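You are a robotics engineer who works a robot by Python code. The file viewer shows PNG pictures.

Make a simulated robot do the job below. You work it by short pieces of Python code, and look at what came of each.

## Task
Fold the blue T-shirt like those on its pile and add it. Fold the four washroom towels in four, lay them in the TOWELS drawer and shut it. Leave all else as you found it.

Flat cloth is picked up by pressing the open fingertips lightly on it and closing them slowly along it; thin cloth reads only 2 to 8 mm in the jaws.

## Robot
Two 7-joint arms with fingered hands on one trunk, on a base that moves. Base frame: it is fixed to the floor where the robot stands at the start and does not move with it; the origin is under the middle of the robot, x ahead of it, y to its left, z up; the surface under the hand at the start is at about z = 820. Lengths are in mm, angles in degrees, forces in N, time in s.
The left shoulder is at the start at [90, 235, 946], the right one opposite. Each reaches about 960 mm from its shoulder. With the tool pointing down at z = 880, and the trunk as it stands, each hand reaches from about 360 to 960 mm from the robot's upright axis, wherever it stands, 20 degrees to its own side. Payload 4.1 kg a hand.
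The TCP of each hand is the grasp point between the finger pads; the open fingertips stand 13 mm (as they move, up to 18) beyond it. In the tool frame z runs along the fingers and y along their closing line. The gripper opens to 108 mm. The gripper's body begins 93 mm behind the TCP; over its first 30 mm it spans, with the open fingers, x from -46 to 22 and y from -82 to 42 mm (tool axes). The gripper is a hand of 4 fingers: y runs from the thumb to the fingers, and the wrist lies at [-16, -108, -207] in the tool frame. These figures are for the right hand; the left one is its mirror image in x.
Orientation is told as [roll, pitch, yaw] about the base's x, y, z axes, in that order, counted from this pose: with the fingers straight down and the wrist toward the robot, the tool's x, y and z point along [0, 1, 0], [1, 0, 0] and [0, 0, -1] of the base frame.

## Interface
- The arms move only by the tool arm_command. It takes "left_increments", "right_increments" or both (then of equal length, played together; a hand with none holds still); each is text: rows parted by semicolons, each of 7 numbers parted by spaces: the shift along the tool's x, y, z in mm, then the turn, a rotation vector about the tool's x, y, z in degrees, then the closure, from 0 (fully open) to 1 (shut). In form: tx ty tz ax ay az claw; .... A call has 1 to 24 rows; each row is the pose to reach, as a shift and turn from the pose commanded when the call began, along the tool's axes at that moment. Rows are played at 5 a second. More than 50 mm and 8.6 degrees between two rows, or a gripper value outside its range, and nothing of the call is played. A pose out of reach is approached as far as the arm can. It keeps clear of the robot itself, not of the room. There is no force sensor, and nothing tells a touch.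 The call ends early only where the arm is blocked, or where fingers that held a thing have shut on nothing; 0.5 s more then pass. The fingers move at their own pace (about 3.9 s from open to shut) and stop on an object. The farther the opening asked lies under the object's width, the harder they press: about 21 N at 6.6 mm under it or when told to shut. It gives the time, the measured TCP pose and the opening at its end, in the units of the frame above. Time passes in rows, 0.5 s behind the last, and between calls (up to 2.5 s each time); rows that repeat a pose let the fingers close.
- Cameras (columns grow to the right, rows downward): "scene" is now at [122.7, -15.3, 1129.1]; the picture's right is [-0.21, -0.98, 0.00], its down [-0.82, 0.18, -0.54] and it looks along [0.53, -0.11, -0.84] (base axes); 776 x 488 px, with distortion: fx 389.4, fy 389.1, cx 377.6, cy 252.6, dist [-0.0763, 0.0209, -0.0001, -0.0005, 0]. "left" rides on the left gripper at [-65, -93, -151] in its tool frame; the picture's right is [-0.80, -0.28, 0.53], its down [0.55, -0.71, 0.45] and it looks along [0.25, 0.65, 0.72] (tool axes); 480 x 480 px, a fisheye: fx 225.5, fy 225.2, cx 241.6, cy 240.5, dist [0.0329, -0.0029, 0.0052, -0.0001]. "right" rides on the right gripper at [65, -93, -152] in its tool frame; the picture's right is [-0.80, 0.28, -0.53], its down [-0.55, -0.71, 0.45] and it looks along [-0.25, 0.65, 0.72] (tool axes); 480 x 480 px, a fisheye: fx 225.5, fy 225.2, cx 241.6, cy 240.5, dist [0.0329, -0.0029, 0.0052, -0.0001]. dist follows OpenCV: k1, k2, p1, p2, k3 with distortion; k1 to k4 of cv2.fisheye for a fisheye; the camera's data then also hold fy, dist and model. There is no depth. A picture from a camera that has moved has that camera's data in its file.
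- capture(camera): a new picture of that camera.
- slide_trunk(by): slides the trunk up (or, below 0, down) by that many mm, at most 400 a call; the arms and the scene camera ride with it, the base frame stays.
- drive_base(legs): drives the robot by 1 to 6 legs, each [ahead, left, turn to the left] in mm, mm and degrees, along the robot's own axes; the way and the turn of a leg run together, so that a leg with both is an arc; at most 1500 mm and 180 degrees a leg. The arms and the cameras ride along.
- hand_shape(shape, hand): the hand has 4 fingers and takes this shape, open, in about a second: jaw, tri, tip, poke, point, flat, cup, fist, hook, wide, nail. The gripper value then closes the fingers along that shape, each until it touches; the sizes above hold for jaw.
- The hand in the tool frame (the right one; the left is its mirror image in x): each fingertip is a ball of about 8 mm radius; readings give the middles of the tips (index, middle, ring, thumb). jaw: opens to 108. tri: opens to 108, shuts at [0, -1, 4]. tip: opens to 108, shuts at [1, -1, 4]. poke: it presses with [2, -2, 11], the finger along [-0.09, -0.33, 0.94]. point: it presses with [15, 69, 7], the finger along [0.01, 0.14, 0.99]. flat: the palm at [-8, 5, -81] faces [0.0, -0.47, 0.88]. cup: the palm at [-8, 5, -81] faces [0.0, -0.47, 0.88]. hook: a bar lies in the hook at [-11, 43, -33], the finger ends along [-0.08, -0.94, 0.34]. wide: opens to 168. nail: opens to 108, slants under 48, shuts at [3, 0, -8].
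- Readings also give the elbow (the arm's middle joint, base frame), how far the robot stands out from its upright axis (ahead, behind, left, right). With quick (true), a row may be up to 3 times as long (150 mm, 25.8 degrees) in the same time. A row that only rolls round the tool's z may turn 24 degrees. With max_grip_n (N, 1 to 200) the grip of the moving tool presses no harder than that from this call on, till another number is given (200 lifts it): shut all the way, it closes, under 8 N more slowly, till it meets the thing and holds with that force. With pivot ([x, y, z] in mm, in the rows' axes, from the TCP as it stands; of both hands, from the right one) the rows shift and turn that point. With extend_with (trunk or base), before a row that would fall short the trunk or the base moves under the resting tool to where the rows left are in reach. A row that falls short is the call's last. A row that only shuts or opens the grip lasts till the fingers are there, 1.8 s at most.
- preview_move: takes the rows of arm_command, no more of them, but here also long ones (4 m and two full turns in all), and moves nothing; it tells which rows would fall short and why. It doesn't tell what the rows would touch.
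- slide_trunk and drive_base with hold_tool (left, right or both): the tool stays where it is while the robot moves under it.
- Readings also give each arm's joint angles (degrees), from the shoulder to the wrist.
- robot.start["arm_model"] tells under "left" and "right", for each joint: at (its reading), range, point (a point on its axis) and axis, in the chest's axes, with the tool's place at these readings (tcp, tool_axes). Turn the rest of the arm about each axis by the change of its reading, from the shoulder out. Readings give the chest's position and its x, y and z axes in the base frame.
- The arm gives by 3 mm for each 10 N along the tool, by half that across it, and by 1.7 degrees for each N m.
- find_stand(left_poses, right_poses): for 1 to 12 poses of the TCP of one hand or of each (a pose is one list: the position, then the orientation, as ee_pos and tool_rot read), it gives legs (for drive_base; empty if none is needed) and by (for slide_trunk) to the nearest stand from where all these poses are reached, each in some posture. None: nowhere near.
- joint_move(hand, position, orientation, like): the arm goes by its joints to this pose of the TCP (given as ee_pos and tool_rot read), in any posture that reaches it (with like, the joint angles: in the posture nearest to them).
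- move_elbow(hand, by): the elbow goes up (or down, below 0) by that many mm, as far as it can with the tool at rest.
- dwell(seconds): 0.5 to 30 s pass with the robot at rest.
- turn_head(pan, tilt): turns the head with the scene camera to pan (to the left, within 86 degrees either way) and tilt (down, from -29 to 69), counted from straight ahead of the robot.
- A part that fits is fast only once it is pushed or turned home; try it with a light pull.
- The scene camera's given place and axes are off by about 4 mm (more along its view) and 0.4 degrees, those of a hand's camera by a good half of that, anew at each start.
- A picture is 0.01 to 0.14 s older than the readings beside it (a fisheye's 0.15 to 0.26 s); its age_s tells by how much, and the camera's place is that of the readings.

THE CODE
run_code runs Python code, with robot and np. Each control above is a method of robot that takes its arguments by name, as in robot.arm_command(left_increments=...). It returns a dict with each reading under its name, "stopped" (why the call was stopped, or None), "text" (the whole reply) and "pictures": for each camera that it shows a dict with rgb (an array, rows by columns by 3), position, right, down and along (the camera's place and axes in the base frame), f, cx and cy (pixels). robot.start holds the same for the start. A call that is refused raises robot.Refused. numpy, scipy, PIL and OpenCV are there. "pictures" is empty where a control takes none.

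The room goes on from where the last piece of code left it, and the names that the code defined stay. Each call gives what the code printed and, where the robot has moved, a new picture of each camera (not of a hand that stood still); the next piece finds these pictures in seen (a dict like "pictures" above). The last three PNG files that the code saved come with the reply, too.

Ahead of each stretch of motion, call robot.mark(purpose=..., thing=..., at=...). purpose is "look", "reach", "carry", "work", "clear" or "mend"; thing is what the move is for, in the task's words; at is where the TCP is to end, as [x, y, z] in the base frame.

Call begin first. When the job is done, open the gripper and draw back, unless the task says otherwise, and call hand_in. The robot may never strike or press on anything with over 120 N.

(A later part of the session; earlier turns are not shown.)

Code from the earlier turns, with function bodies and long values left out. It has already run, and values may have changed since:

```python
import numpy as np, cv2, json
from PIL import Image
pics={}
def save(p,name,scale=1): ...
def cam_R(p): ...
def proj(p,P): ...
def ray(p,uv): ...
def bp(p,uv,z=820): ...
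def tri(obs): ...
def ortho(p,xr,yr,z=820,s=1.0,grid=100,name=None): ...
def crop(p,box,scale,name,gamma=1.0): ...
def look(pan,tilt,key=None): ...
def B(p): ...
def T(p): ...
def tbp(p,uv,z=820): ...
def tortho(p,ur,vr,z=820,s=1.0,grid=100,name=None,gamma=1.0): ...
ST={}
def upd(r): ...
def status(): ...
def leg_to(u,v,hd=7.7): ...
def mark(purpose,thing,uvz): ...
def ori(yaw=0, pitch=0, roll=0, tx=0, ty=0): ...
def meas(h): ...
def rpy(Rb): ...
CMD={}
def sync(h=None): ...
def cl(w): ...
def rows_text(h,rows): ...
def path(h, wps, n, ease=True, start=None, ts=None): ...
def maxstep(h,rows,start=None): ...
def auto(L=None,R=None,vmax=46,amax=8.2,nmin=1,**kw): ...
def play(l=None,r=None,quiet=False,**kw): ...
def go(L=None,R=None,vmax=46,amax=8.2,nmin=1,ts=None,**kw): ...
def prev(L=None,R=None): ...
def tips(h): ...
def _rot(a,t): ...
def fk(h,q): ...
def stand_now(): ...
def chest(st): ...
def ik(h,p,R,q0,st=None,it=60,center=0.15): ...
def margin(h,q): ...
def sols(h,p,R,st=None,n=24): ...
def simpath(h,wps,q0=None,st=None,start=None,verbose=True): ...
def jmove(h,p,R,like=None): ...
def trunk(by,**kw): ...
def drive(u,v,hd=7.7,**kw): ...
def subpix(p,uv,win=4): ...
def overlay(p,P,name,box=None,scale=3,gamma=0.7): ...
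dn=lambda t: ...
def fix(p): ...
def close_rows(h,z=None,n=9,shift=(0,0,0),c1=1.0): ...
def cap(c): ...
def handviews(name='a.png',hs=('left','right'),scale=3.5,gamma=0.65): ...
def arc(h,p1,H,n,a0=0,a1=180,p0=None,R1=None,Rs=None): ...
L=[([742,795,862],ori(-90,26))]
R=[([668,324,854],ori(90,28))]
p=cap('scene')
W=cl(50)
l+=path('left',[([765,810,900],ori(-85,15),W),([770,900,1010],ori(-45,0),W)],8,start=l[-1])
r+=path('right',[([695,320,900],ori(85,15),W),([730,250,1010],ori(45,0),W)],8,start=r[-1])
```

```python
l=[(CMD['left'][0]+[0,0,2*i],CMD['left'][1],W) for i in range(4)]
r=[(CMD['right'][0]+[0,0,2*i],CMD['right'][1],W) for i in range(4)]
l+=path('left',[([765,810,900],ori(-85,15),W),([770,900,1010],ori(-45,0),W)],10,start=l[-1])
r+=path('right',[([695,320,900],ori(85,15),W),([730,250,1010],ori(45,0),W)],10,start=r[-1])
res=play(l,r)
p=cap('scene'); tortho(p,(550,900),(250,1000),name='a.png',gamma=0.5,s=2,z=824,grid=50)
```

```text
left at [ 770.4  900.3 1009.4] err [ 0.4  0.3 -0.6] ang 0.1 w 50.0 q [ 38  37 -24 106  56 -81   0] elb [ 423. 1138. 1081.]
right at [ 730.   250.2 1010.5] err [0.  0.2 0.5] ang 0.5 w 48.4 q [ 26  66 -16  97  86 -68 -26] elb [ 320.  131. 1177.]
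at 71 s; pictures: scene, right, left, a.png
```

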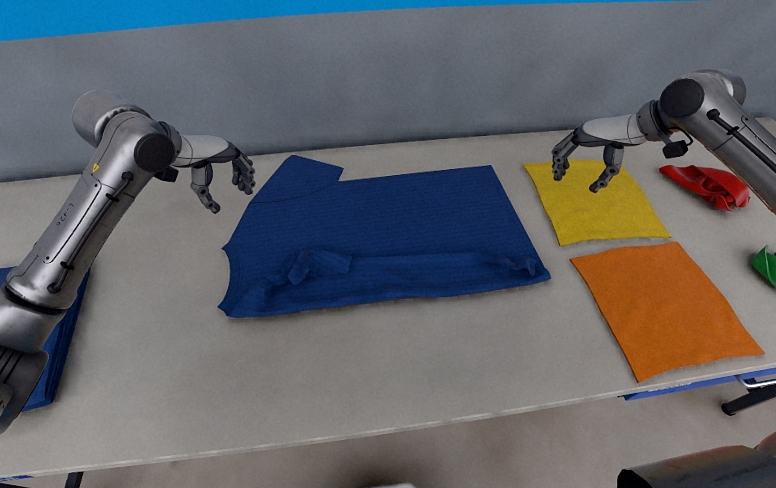

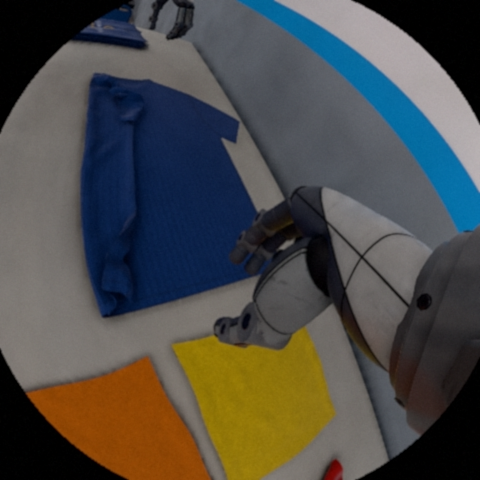

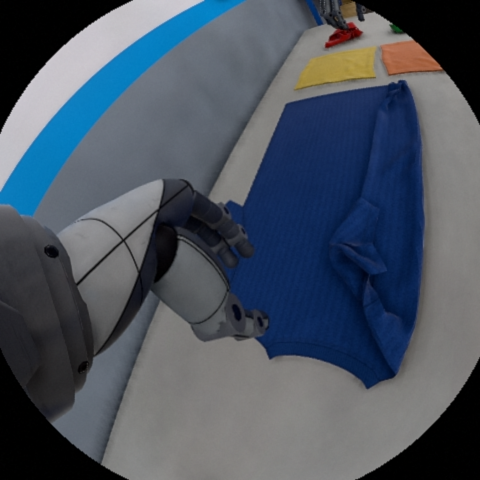

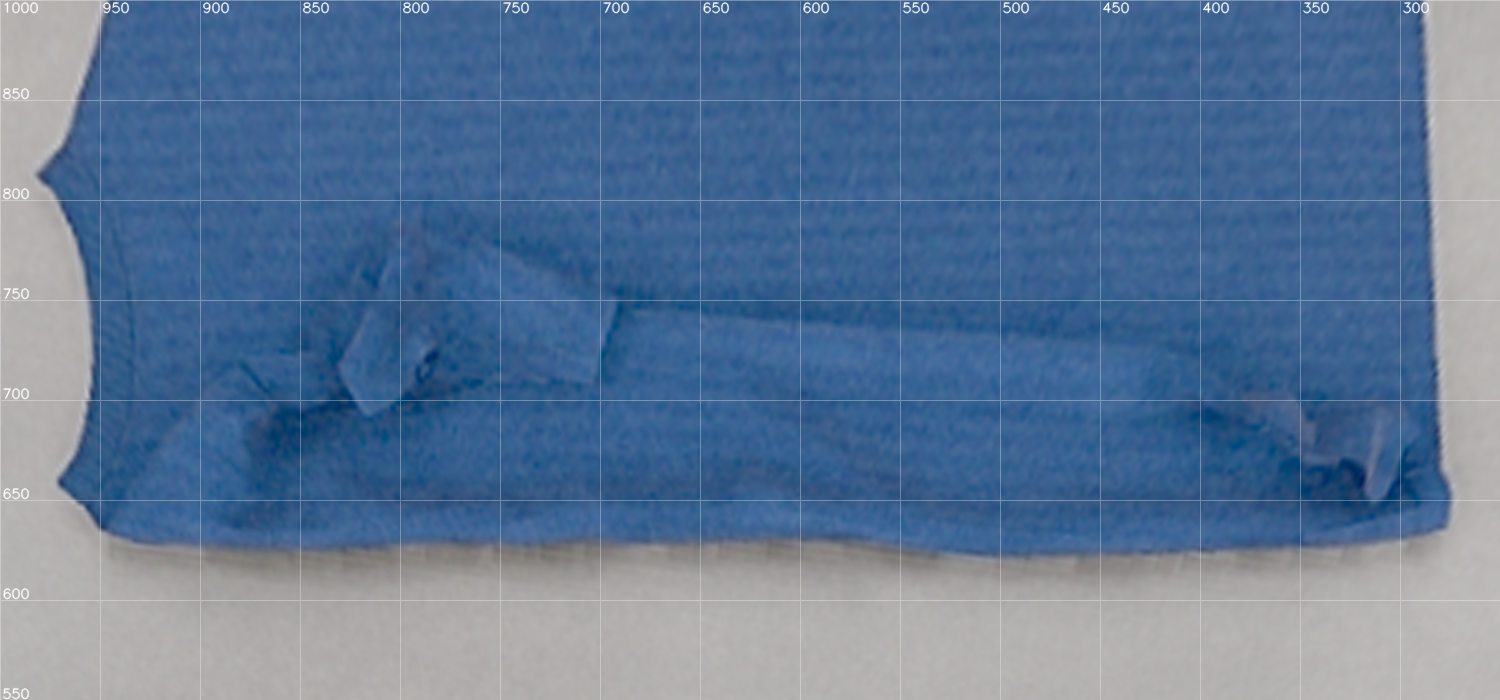

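```python
pics['l5']=cap('left');pics['r5']=cap('right');pics['t5']=cap('scene')
def avgcap(c,n=6):
    ps=[cap(c) for _ in range(n)]; p=dict(ps[-1]); p['rgb']=np.mean([q['rgb'].astype(float) for q in ps],0).round().astype(np.uint8); return p
def enh(p,box,scale,name=None,lo=None,hi=None,gamma=0.7):
    a=p['rgb'][box[1]:box[3],box[0]:box[2]].astype(float)
    hi=hi or np.percentile(a,99); lo=lo or 0
    a=(255*np.clip((a-lo)/(hi-lo),0,1)**gamma).astype(np.uint8)
    a=cv2.resize(a,None,fx=scale,fy=scale,interpolation=cv2.INTER_CUBIC)
    if name: Image.fromarray(a).save(name)
    return a
pl=avgcap('left');pr=avgcap('right');ps=avgcap('scene')
_=enh(pl,(300,170,450,400),5,'a.png',hi=110)
_=enh(pr,(70,180,190,330),7,'b.png',hi=110)
_=enh(ps,(210,220,560,330),4.5,'c.png',hi=110)
```

```text
at 71 s; pictures: a.png, b.png, c.png
```

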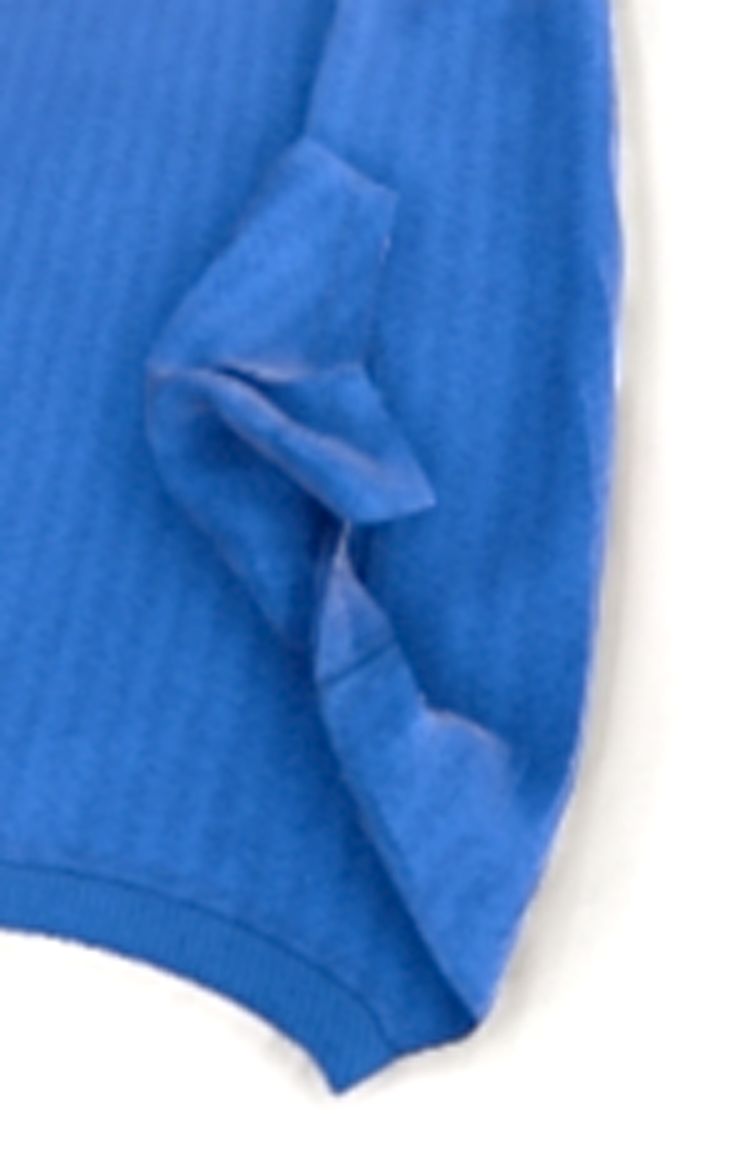

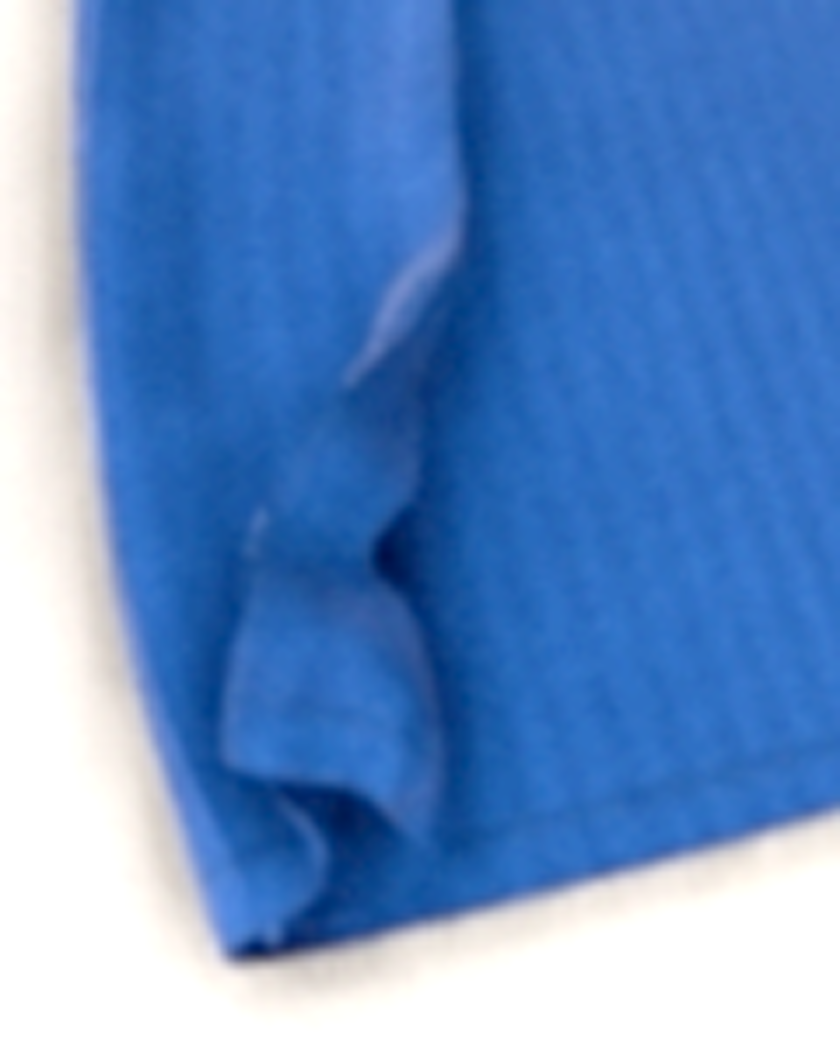

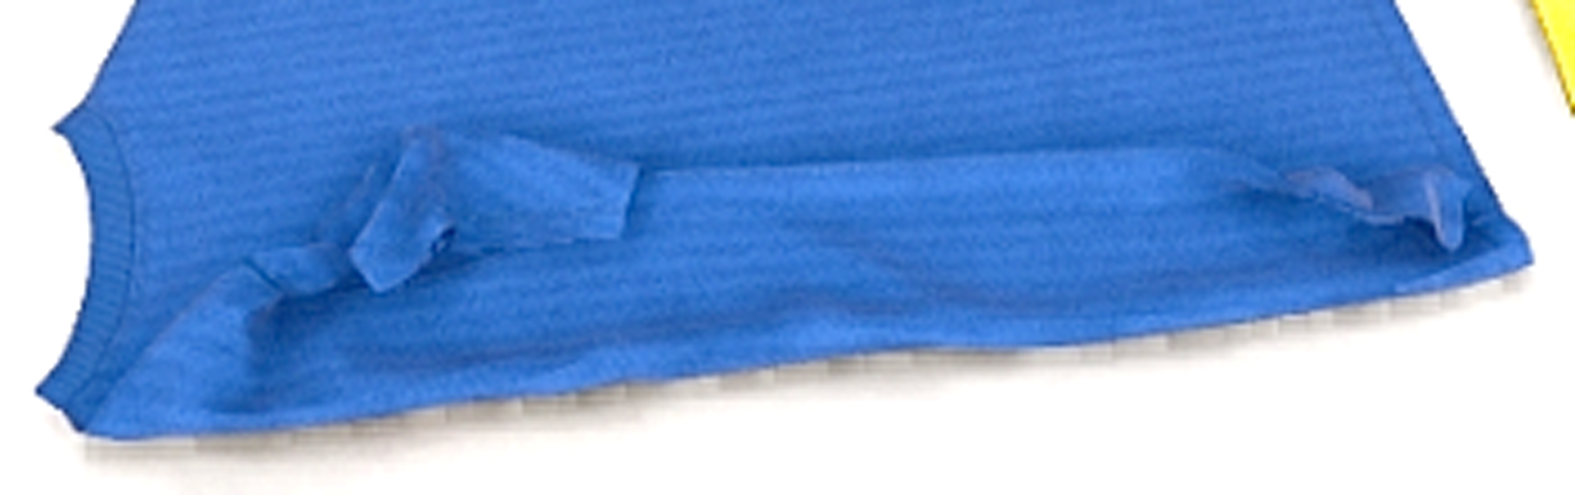

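```python
def cpx(box,scale,xy): return (box[0]+(xy[0]+.5)/scale-.5, box[1]+(xy[1]+.5)/scale-.5)
bl=(300,170);br=(70,180);bs=(210,220)
for nm,a,b in [('tip',(435,503),(375,290)),('c2',(352,522),(350,250)),('c3',(362,368),(450,235)),('apex',(150,375),(415,125)),('lowcorner',(397,192),(620,238)),('armpit',(305,138),(640,165)),('seam',(322,688),(245,260)),('collar',(338,1095),(35,392)),('fold@collar',(480,1028),(85,432))]:
    X,res=tri([(pl,cpx(bl,5,a)),(ps,cpx(bs,4.5,b))]); print(nm,T(X).round(0),res)
for nm,a,b in [('hemcorner',(225,768),(1450,248)),('crease',(430,845),(1470,188)),('foldend',(232,958),(1532,262)),('edge',(255,555),(1365,220))]:
    X,res=tri([(pr,cpx(br,7,a)),(ps,cpx(bs,4.5,b))]); print(nm,T(X).round(0),res)
```

```text
tip [673. 812. 855.] [0.6 0.6]
c2 [694. 823. 859.] [1. 1.]
c3 [698. 778. 857.] [2. 2.]
apex [758. 792. 866.] [2.2 2.2]
lowcorner [699. 703. 838.] [0.3 0.3]
armpit [730. 691. 849.] [0.4 0.4]
seam [691. 869. 863.] [0.8 0.8]
collar [657. 969. 827.] [1.1 1.1]
fold@collar [627. 941. 837.] [0.7 0.7]
hemcorner [638. 319. 836.] [4.6 4.6]
crease [675. 295. 832.] [2.5 2.5]
foldend [630. 281. 832.] [2.7 2.7]
edge [652. 359. 846.] [4.8 4.8]
at 71 s; pictures: none, as the robot has not moved
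```

```python
sync()
mark('mend','curled sleeve tip and hem corner of the blue T-shirt',[686,808,854])
W=cl(52)
L=[([690,815,915],ori(-5,-13),W),([684,808,854],ori(0,-15),W)]
R=[([635,330,900],ori(5,0),cl(10)),([630,335,850],ori(0,0),cl(2))]
prev(L,R)
res=go(L,R,vmax=30,nmin=11)
print(tips('left'),tips('right'))
def handviews(name='a.png',hs=('left','right'),scale=3.5,gamma=0.7,hi=130):
    ims=[]
    for h in hs:
        p=avgcap(h,3); box=(160,170,380,400) if h=='left' else (100,170,320,400)
        ims.append(enh(p,box,scale,hi=hi,gamma=gamma))
    Image.fromarray(np.hstack(ims)).save(name)
handviews()
ps=avgcap('scene',3); _=enh(ps,(210,200,580,330),4.2,'b.png',hi=110)
```

```text
every row is in reach
left fingertips at the last pose, as now bent (base frame): [[604.0, 887.0, 859.0], [601.0, 906.0, 859.0], [598.0, 923.0, 863.0], [539.0, 891.0, 842.0]]
right fingertips at the last pose, as now bent (base frame): [[612.0, 429.0, 844.0], [613.0, 411.0, 845.0], [617.0, 393.0, 849.0], [547.0, 409.0, 846.0]]
left at [684.8 807.9 854.7] err [ 0.8 -0.1  0.7] ang 0.3 w 52.0 q [ 11  15 -41 107 -20 -69  50] elb [ 265. 1017.  936.]
right at [631.  335.2 849.3] err [ 1.   0.2 -0.7] ang 0.4 w 0.0 q [  1  46 -22 118  20 -66  40] elb [ 205.  197. 1027.]
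[[719.1 799.1 859.3]
 [718.9 818.2 859.5]
 [717.6 835.  863.7]
 [652.  810.8 843. ]] [[633.2 343.9 844.7]
 [631.  324.3 845.1]
 [630.9 308.  849.7]
 [626.1 336.  845. ]]
at 81 s; pictures: scene, right, left, a.png, b.png
```

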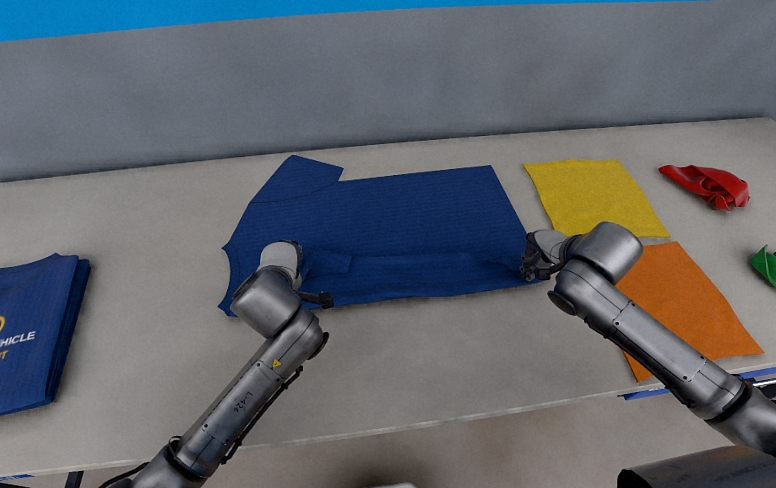

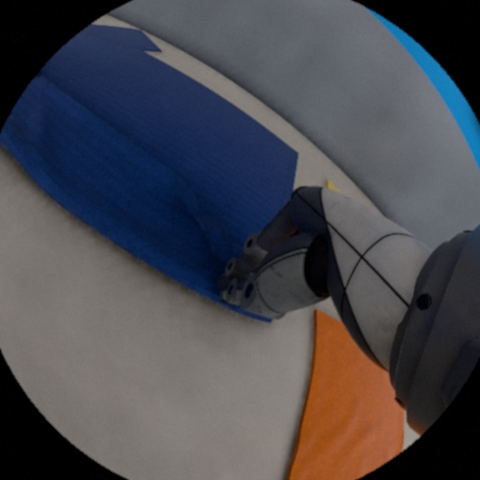

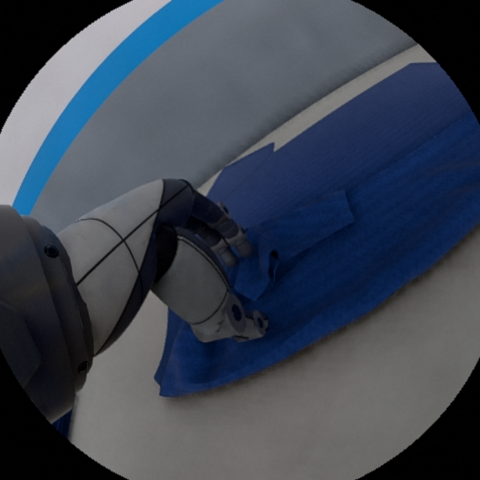

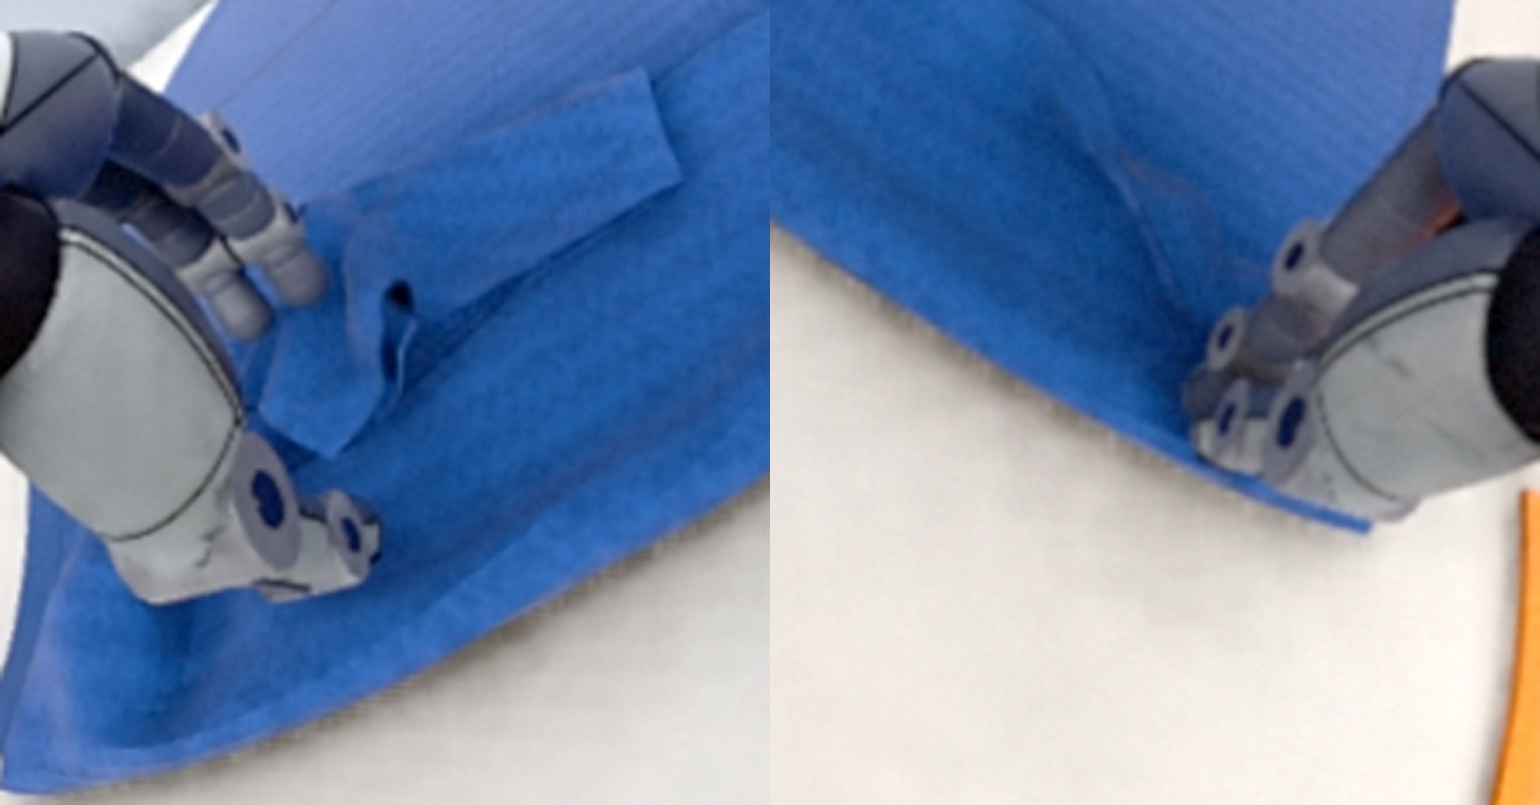

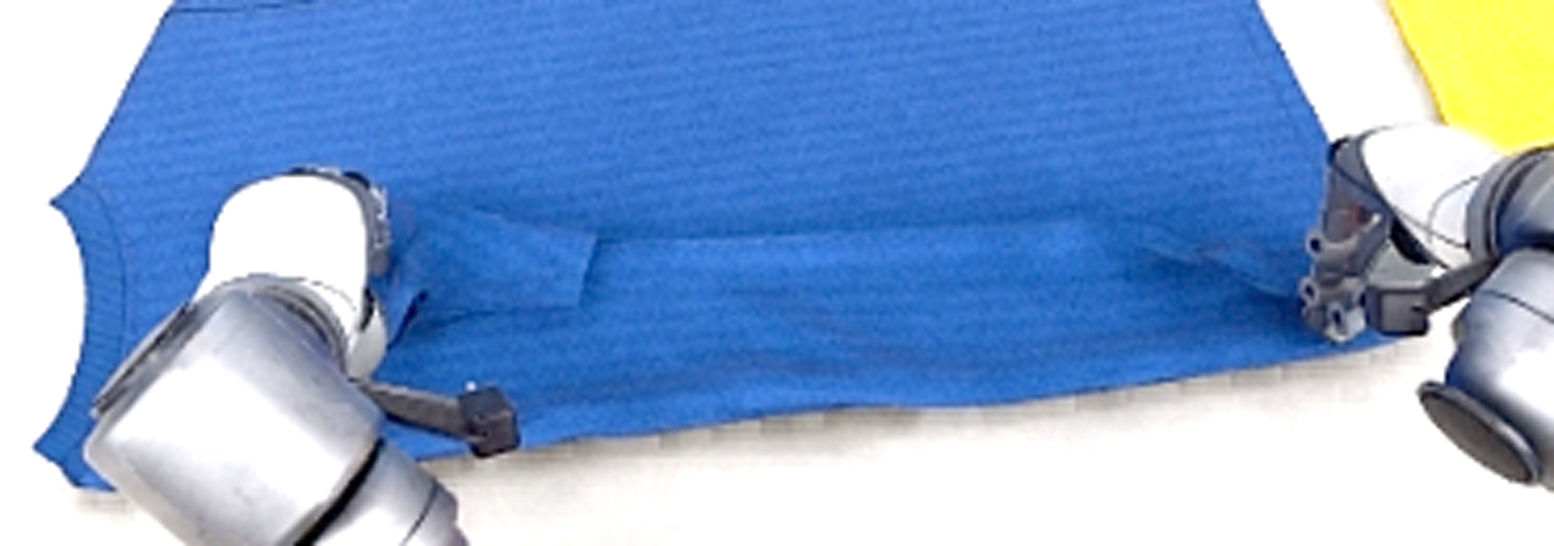

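```python
p2=cap('left')
X,res=tri([(pl,cpx(bl,5,(435,503))),(p2,cpx((160,170),3.5,(333,457)))]); print(T(X),res)
X,res=tri([(pl,cpx(bl,5,(352,522))),(p2,cpx((160,170),3.5,(258,412)))]); print(T(X),res)
n=12
l=path('left',[([692,806,851],None,cl(34)),([706,804,848],None,1.0)],n-2,ease=False,ts=[0.35,1]); l+=[l[-1]]*2
r=path('right',[([645,335,846],),([760,325,848],),([790,322,880],)],n)
res=play(l,r)
print(ST['left_fingertips'])
handviews()
ps=avgcap('scene',3); _=enh(ps,(210,200,580,330),4.2,'b.png',hi=110)
```

```text
[674.2250941  807.14098055 844.7       ] [1.1 1.1]
[694.66186641 820.22067236 852.4       ] [0.4 0.4]
left at [706.3 803.7 848.3] err [ 0.3 -0.3  0.3] ang 0.3 w 0.0 q [ 13  14 -40 103 -19 -67  50] elb [ 281. 1009.  939.]
right at [791.3 321.4 879.4] err [ 1.3 -0.6 -0.6] ang 0.4 w 0.0 q [ 24  43 -25  93  30 -64  32] elb [ 349.  229. 1052.]
[[-9.7, 2.5, 4.4], [9.2, 3.3, 4.6], [27.1, 1.2, -0.8], [-0.8, -10.1, 4.6]]
at 89 s; pictures: scene, right, left, a.png, b.png
```

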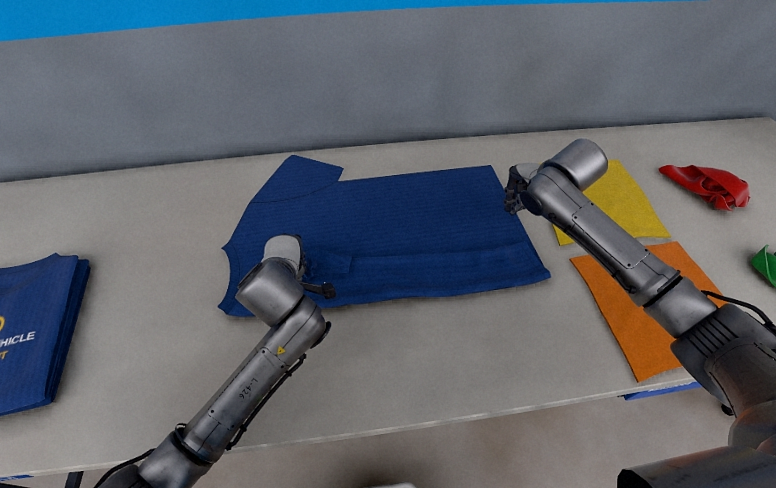

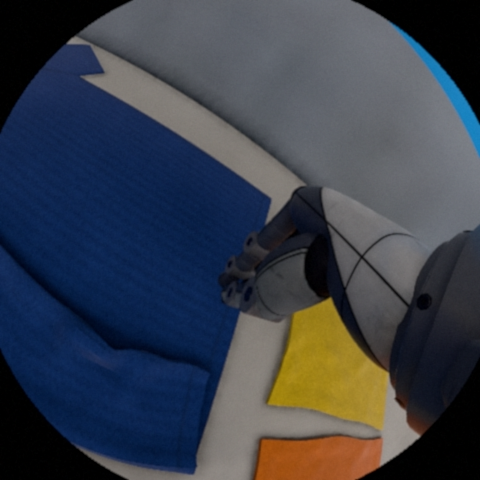

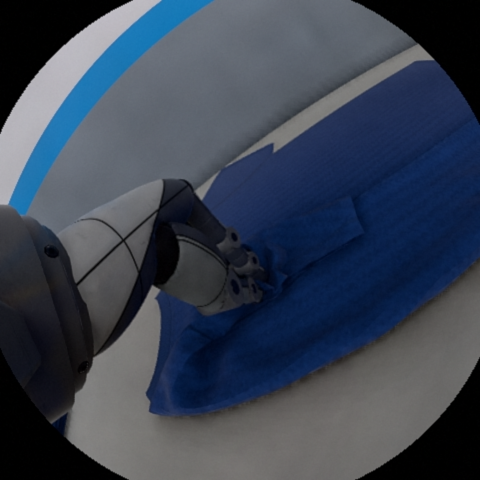

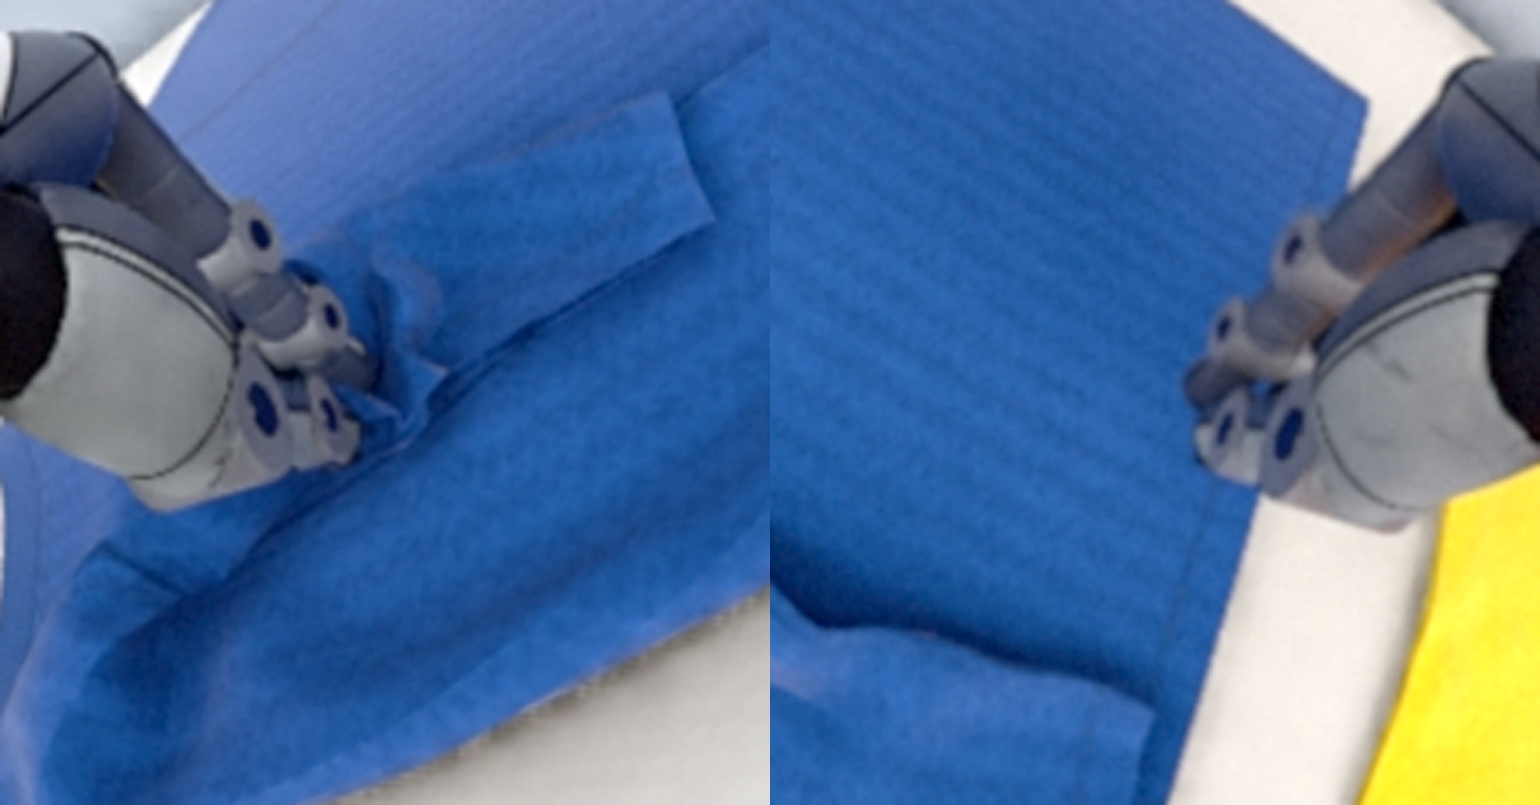

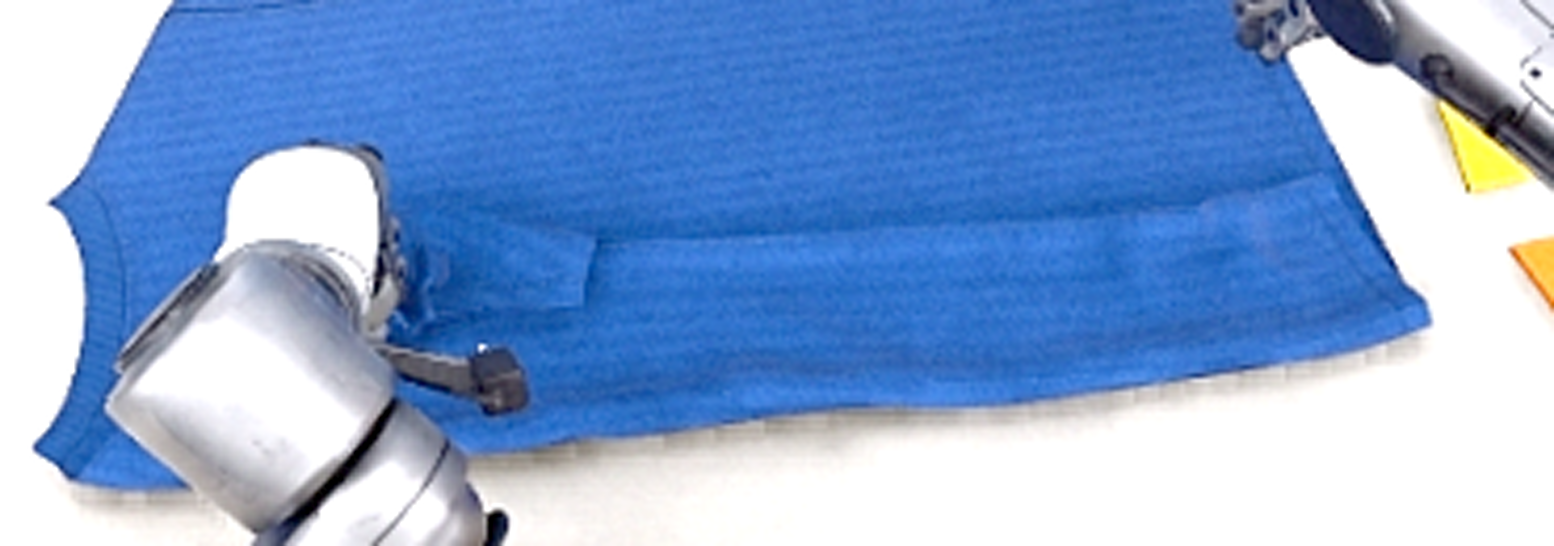

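```python
mark('mend','near sleeve of the blue T-shirt',[585,815,1010])
L=[([690,808,920],ori(-5,-3)),([630,812,1005],ori(-12,10)),([570,818,1018],ori(-15,18)),([570,818,1000],ori(-15,18))]
prev(L)
res=go(L,vmax=24)
print(ST['left_fingertips'])
handviews(hs=('left',))
ps=avgcap('scene',3); tortho(ps,(500,900),(250,1000),name='b.png',gamma=0.5,s=2,z=824,grid=50)
```

```text
every row is in reach
left fingertips at the last pose, as now bent (base frame): [[455.0, 876.0, 995.0], [458.0, 894.0, 993.0], [458.0, 913.0, 998.0], [444.0, 886.0, 999.0]]
left at [ 570.3  816.9 1000.1] err [ 0.3 -1.1  0.1] ang 0.3 w 0.0 q [  33   33  -40  137   42 -110   59] elb [ 400. 1115. 1043.]
[[-9.7, 2.5, 4.4], [9.2, 2.5, 5.4], [27.1, 1.2, -0.8], [-0.8, -10.1, 4.6]]
at 94 s; pictures: scene, left, a.png, b.png
```

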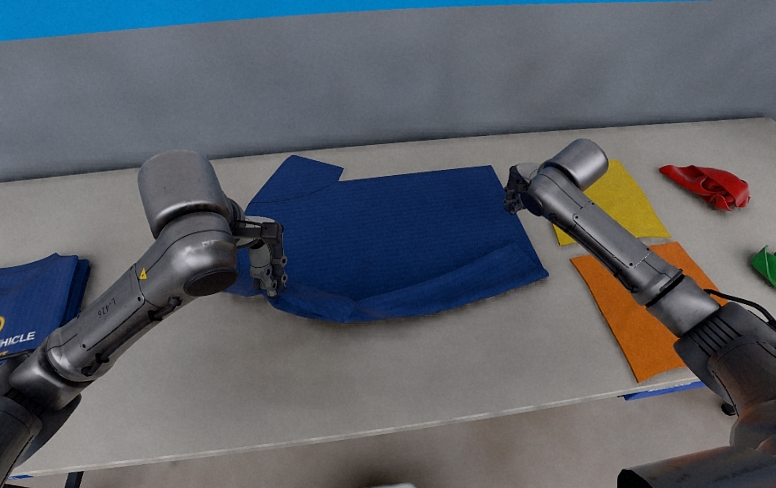

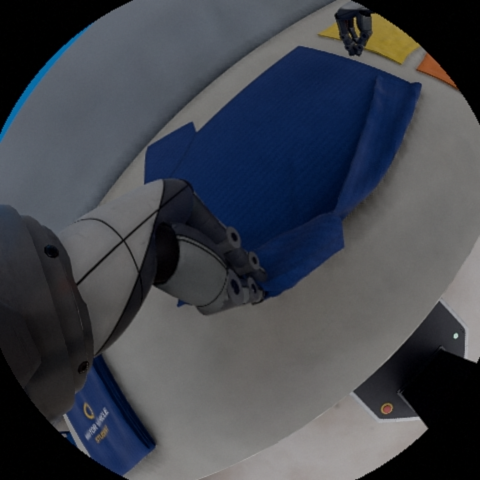

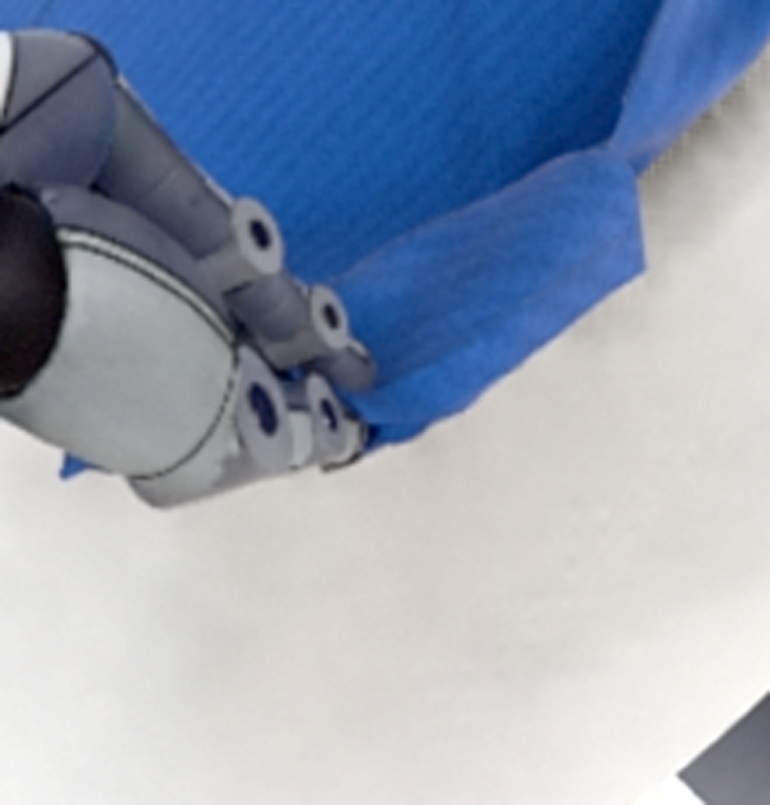

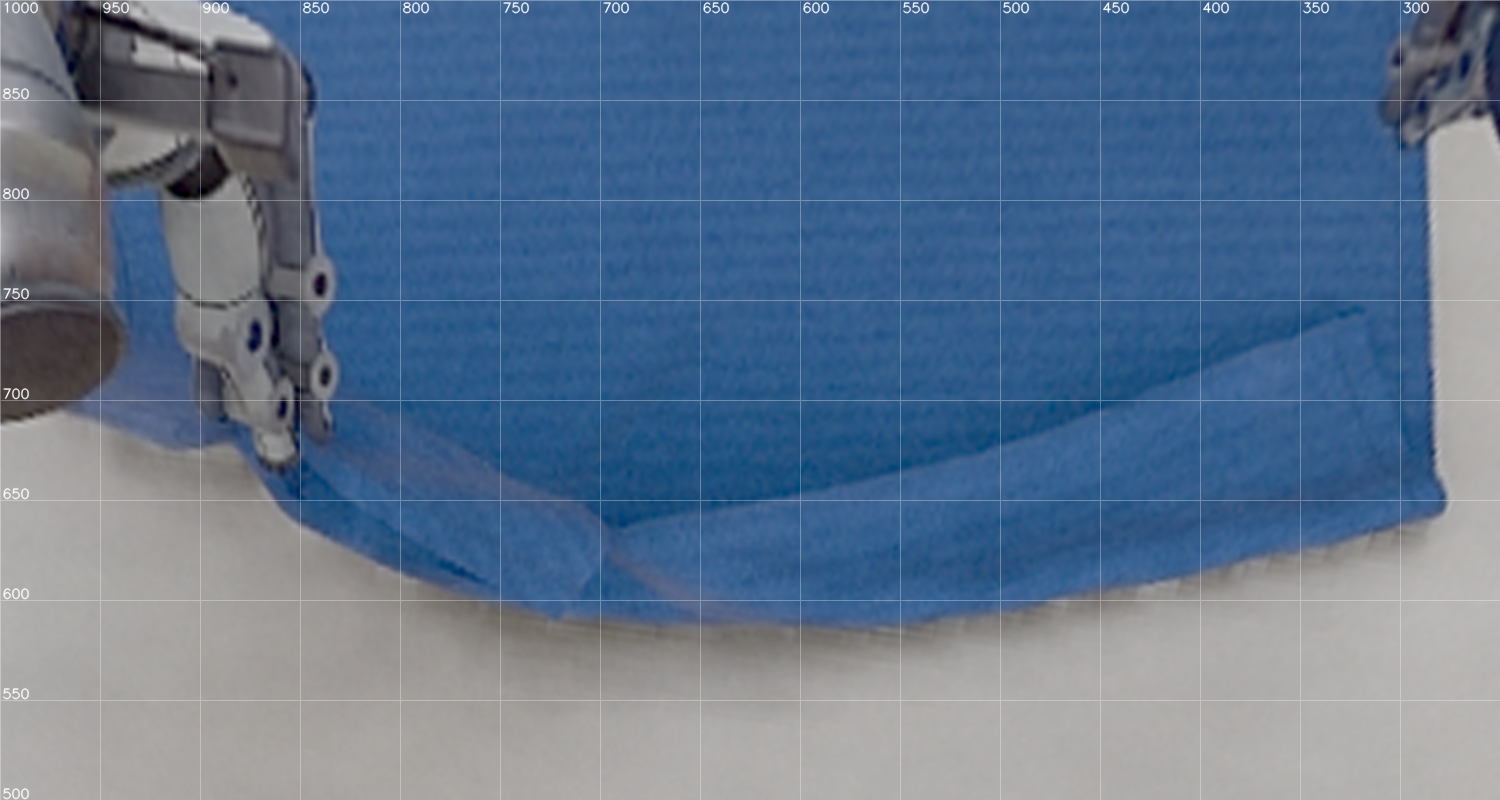

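```python
p2=avgcap('left',3); pr=avgcap('right',3)
for z in (822,850,880): print(z,tbp(p2,cpx((160,170),3.5,(62,478)),z))
_=enh(ps,(190,200,420,340),6,'a.png',hi=110)
_=enh(pr,(0,20,300,330),3,'b.png',hi=110)
```

```text
822 [[691. 983. 822.]]
850 [[677. 967. 850.]]
880 [[662. 950. 880.]]
at 94 s; pictures: a.png, b.png
```

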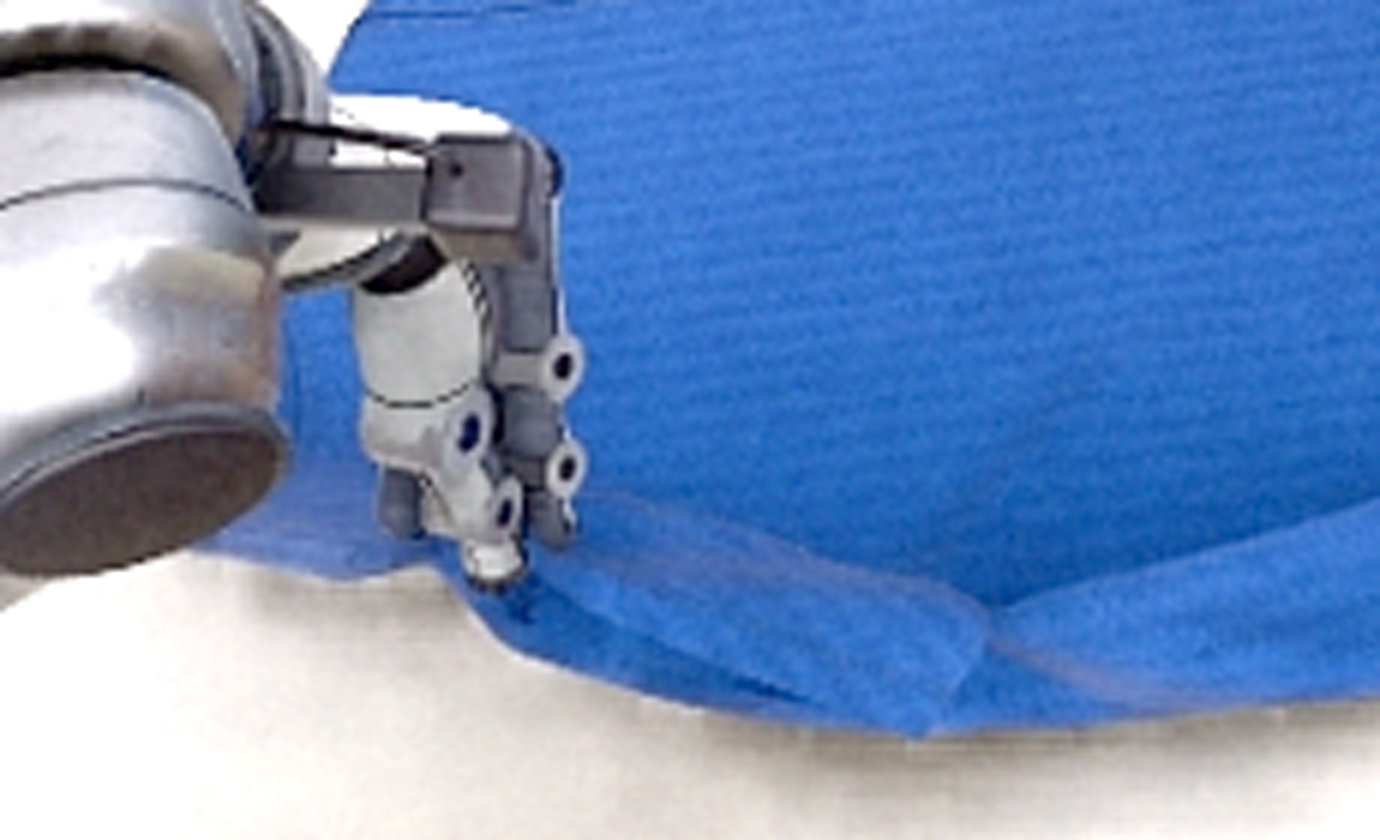

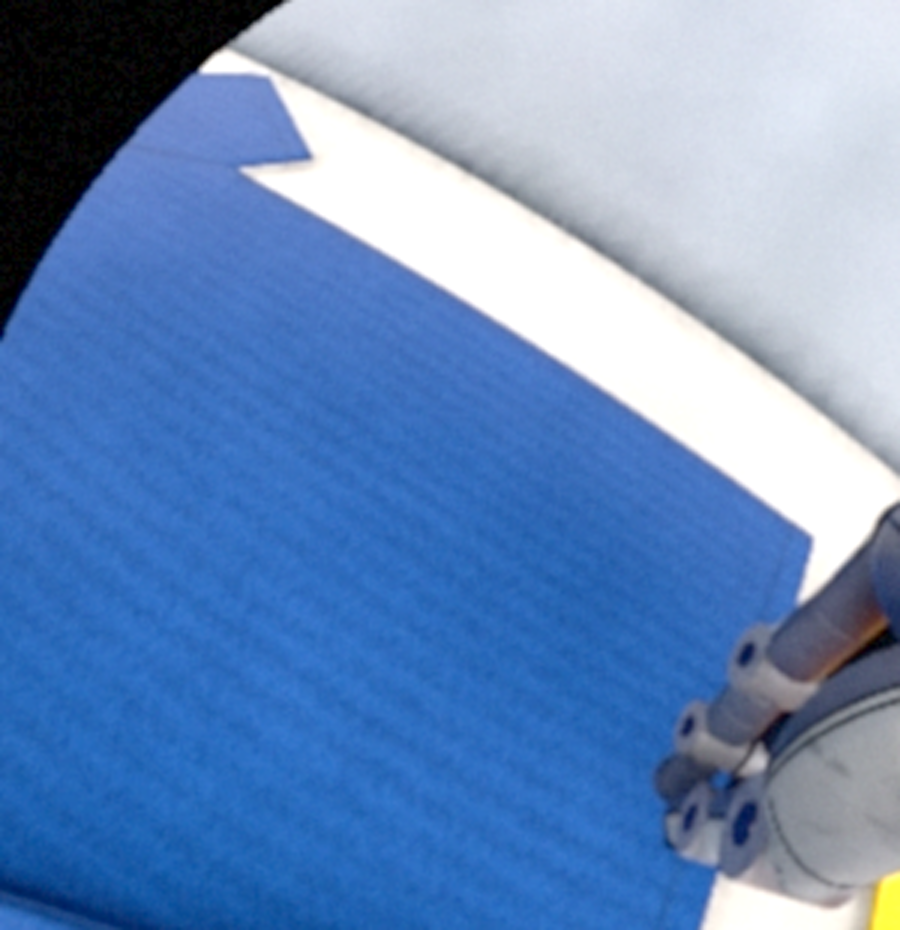

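```python
L=[([552,850,955],ori(-25,20)),([535,866,915],ori(-30,20))]
prev(L)
res=go(L,vmax=20)
handviews(hs=('left',))
ps=avgcap('scene',3); tortho(ps,(500,900),(250,1050),name='b.png',gamma=0.5,s=2,z=824,grid=50)
```

```text
every row is in reach
left fingertips at the last pose, as now bent (base frame): [[411.0, 919.0, 912.0], [418.0, 936.0, 907.0], [424.0, 954.0, 910.0], [404.0, 932.0, 914.0]]
left at [535.  865.7 914.8] err [ 0.  -0.3 -0.2] ang 0.2 w 0.0 q [ 21  46 -42 135  46 -87  41] elb [ 320. 1196. 1052.]
at 96 s; pictures: scene, left, a.png, b.png
```

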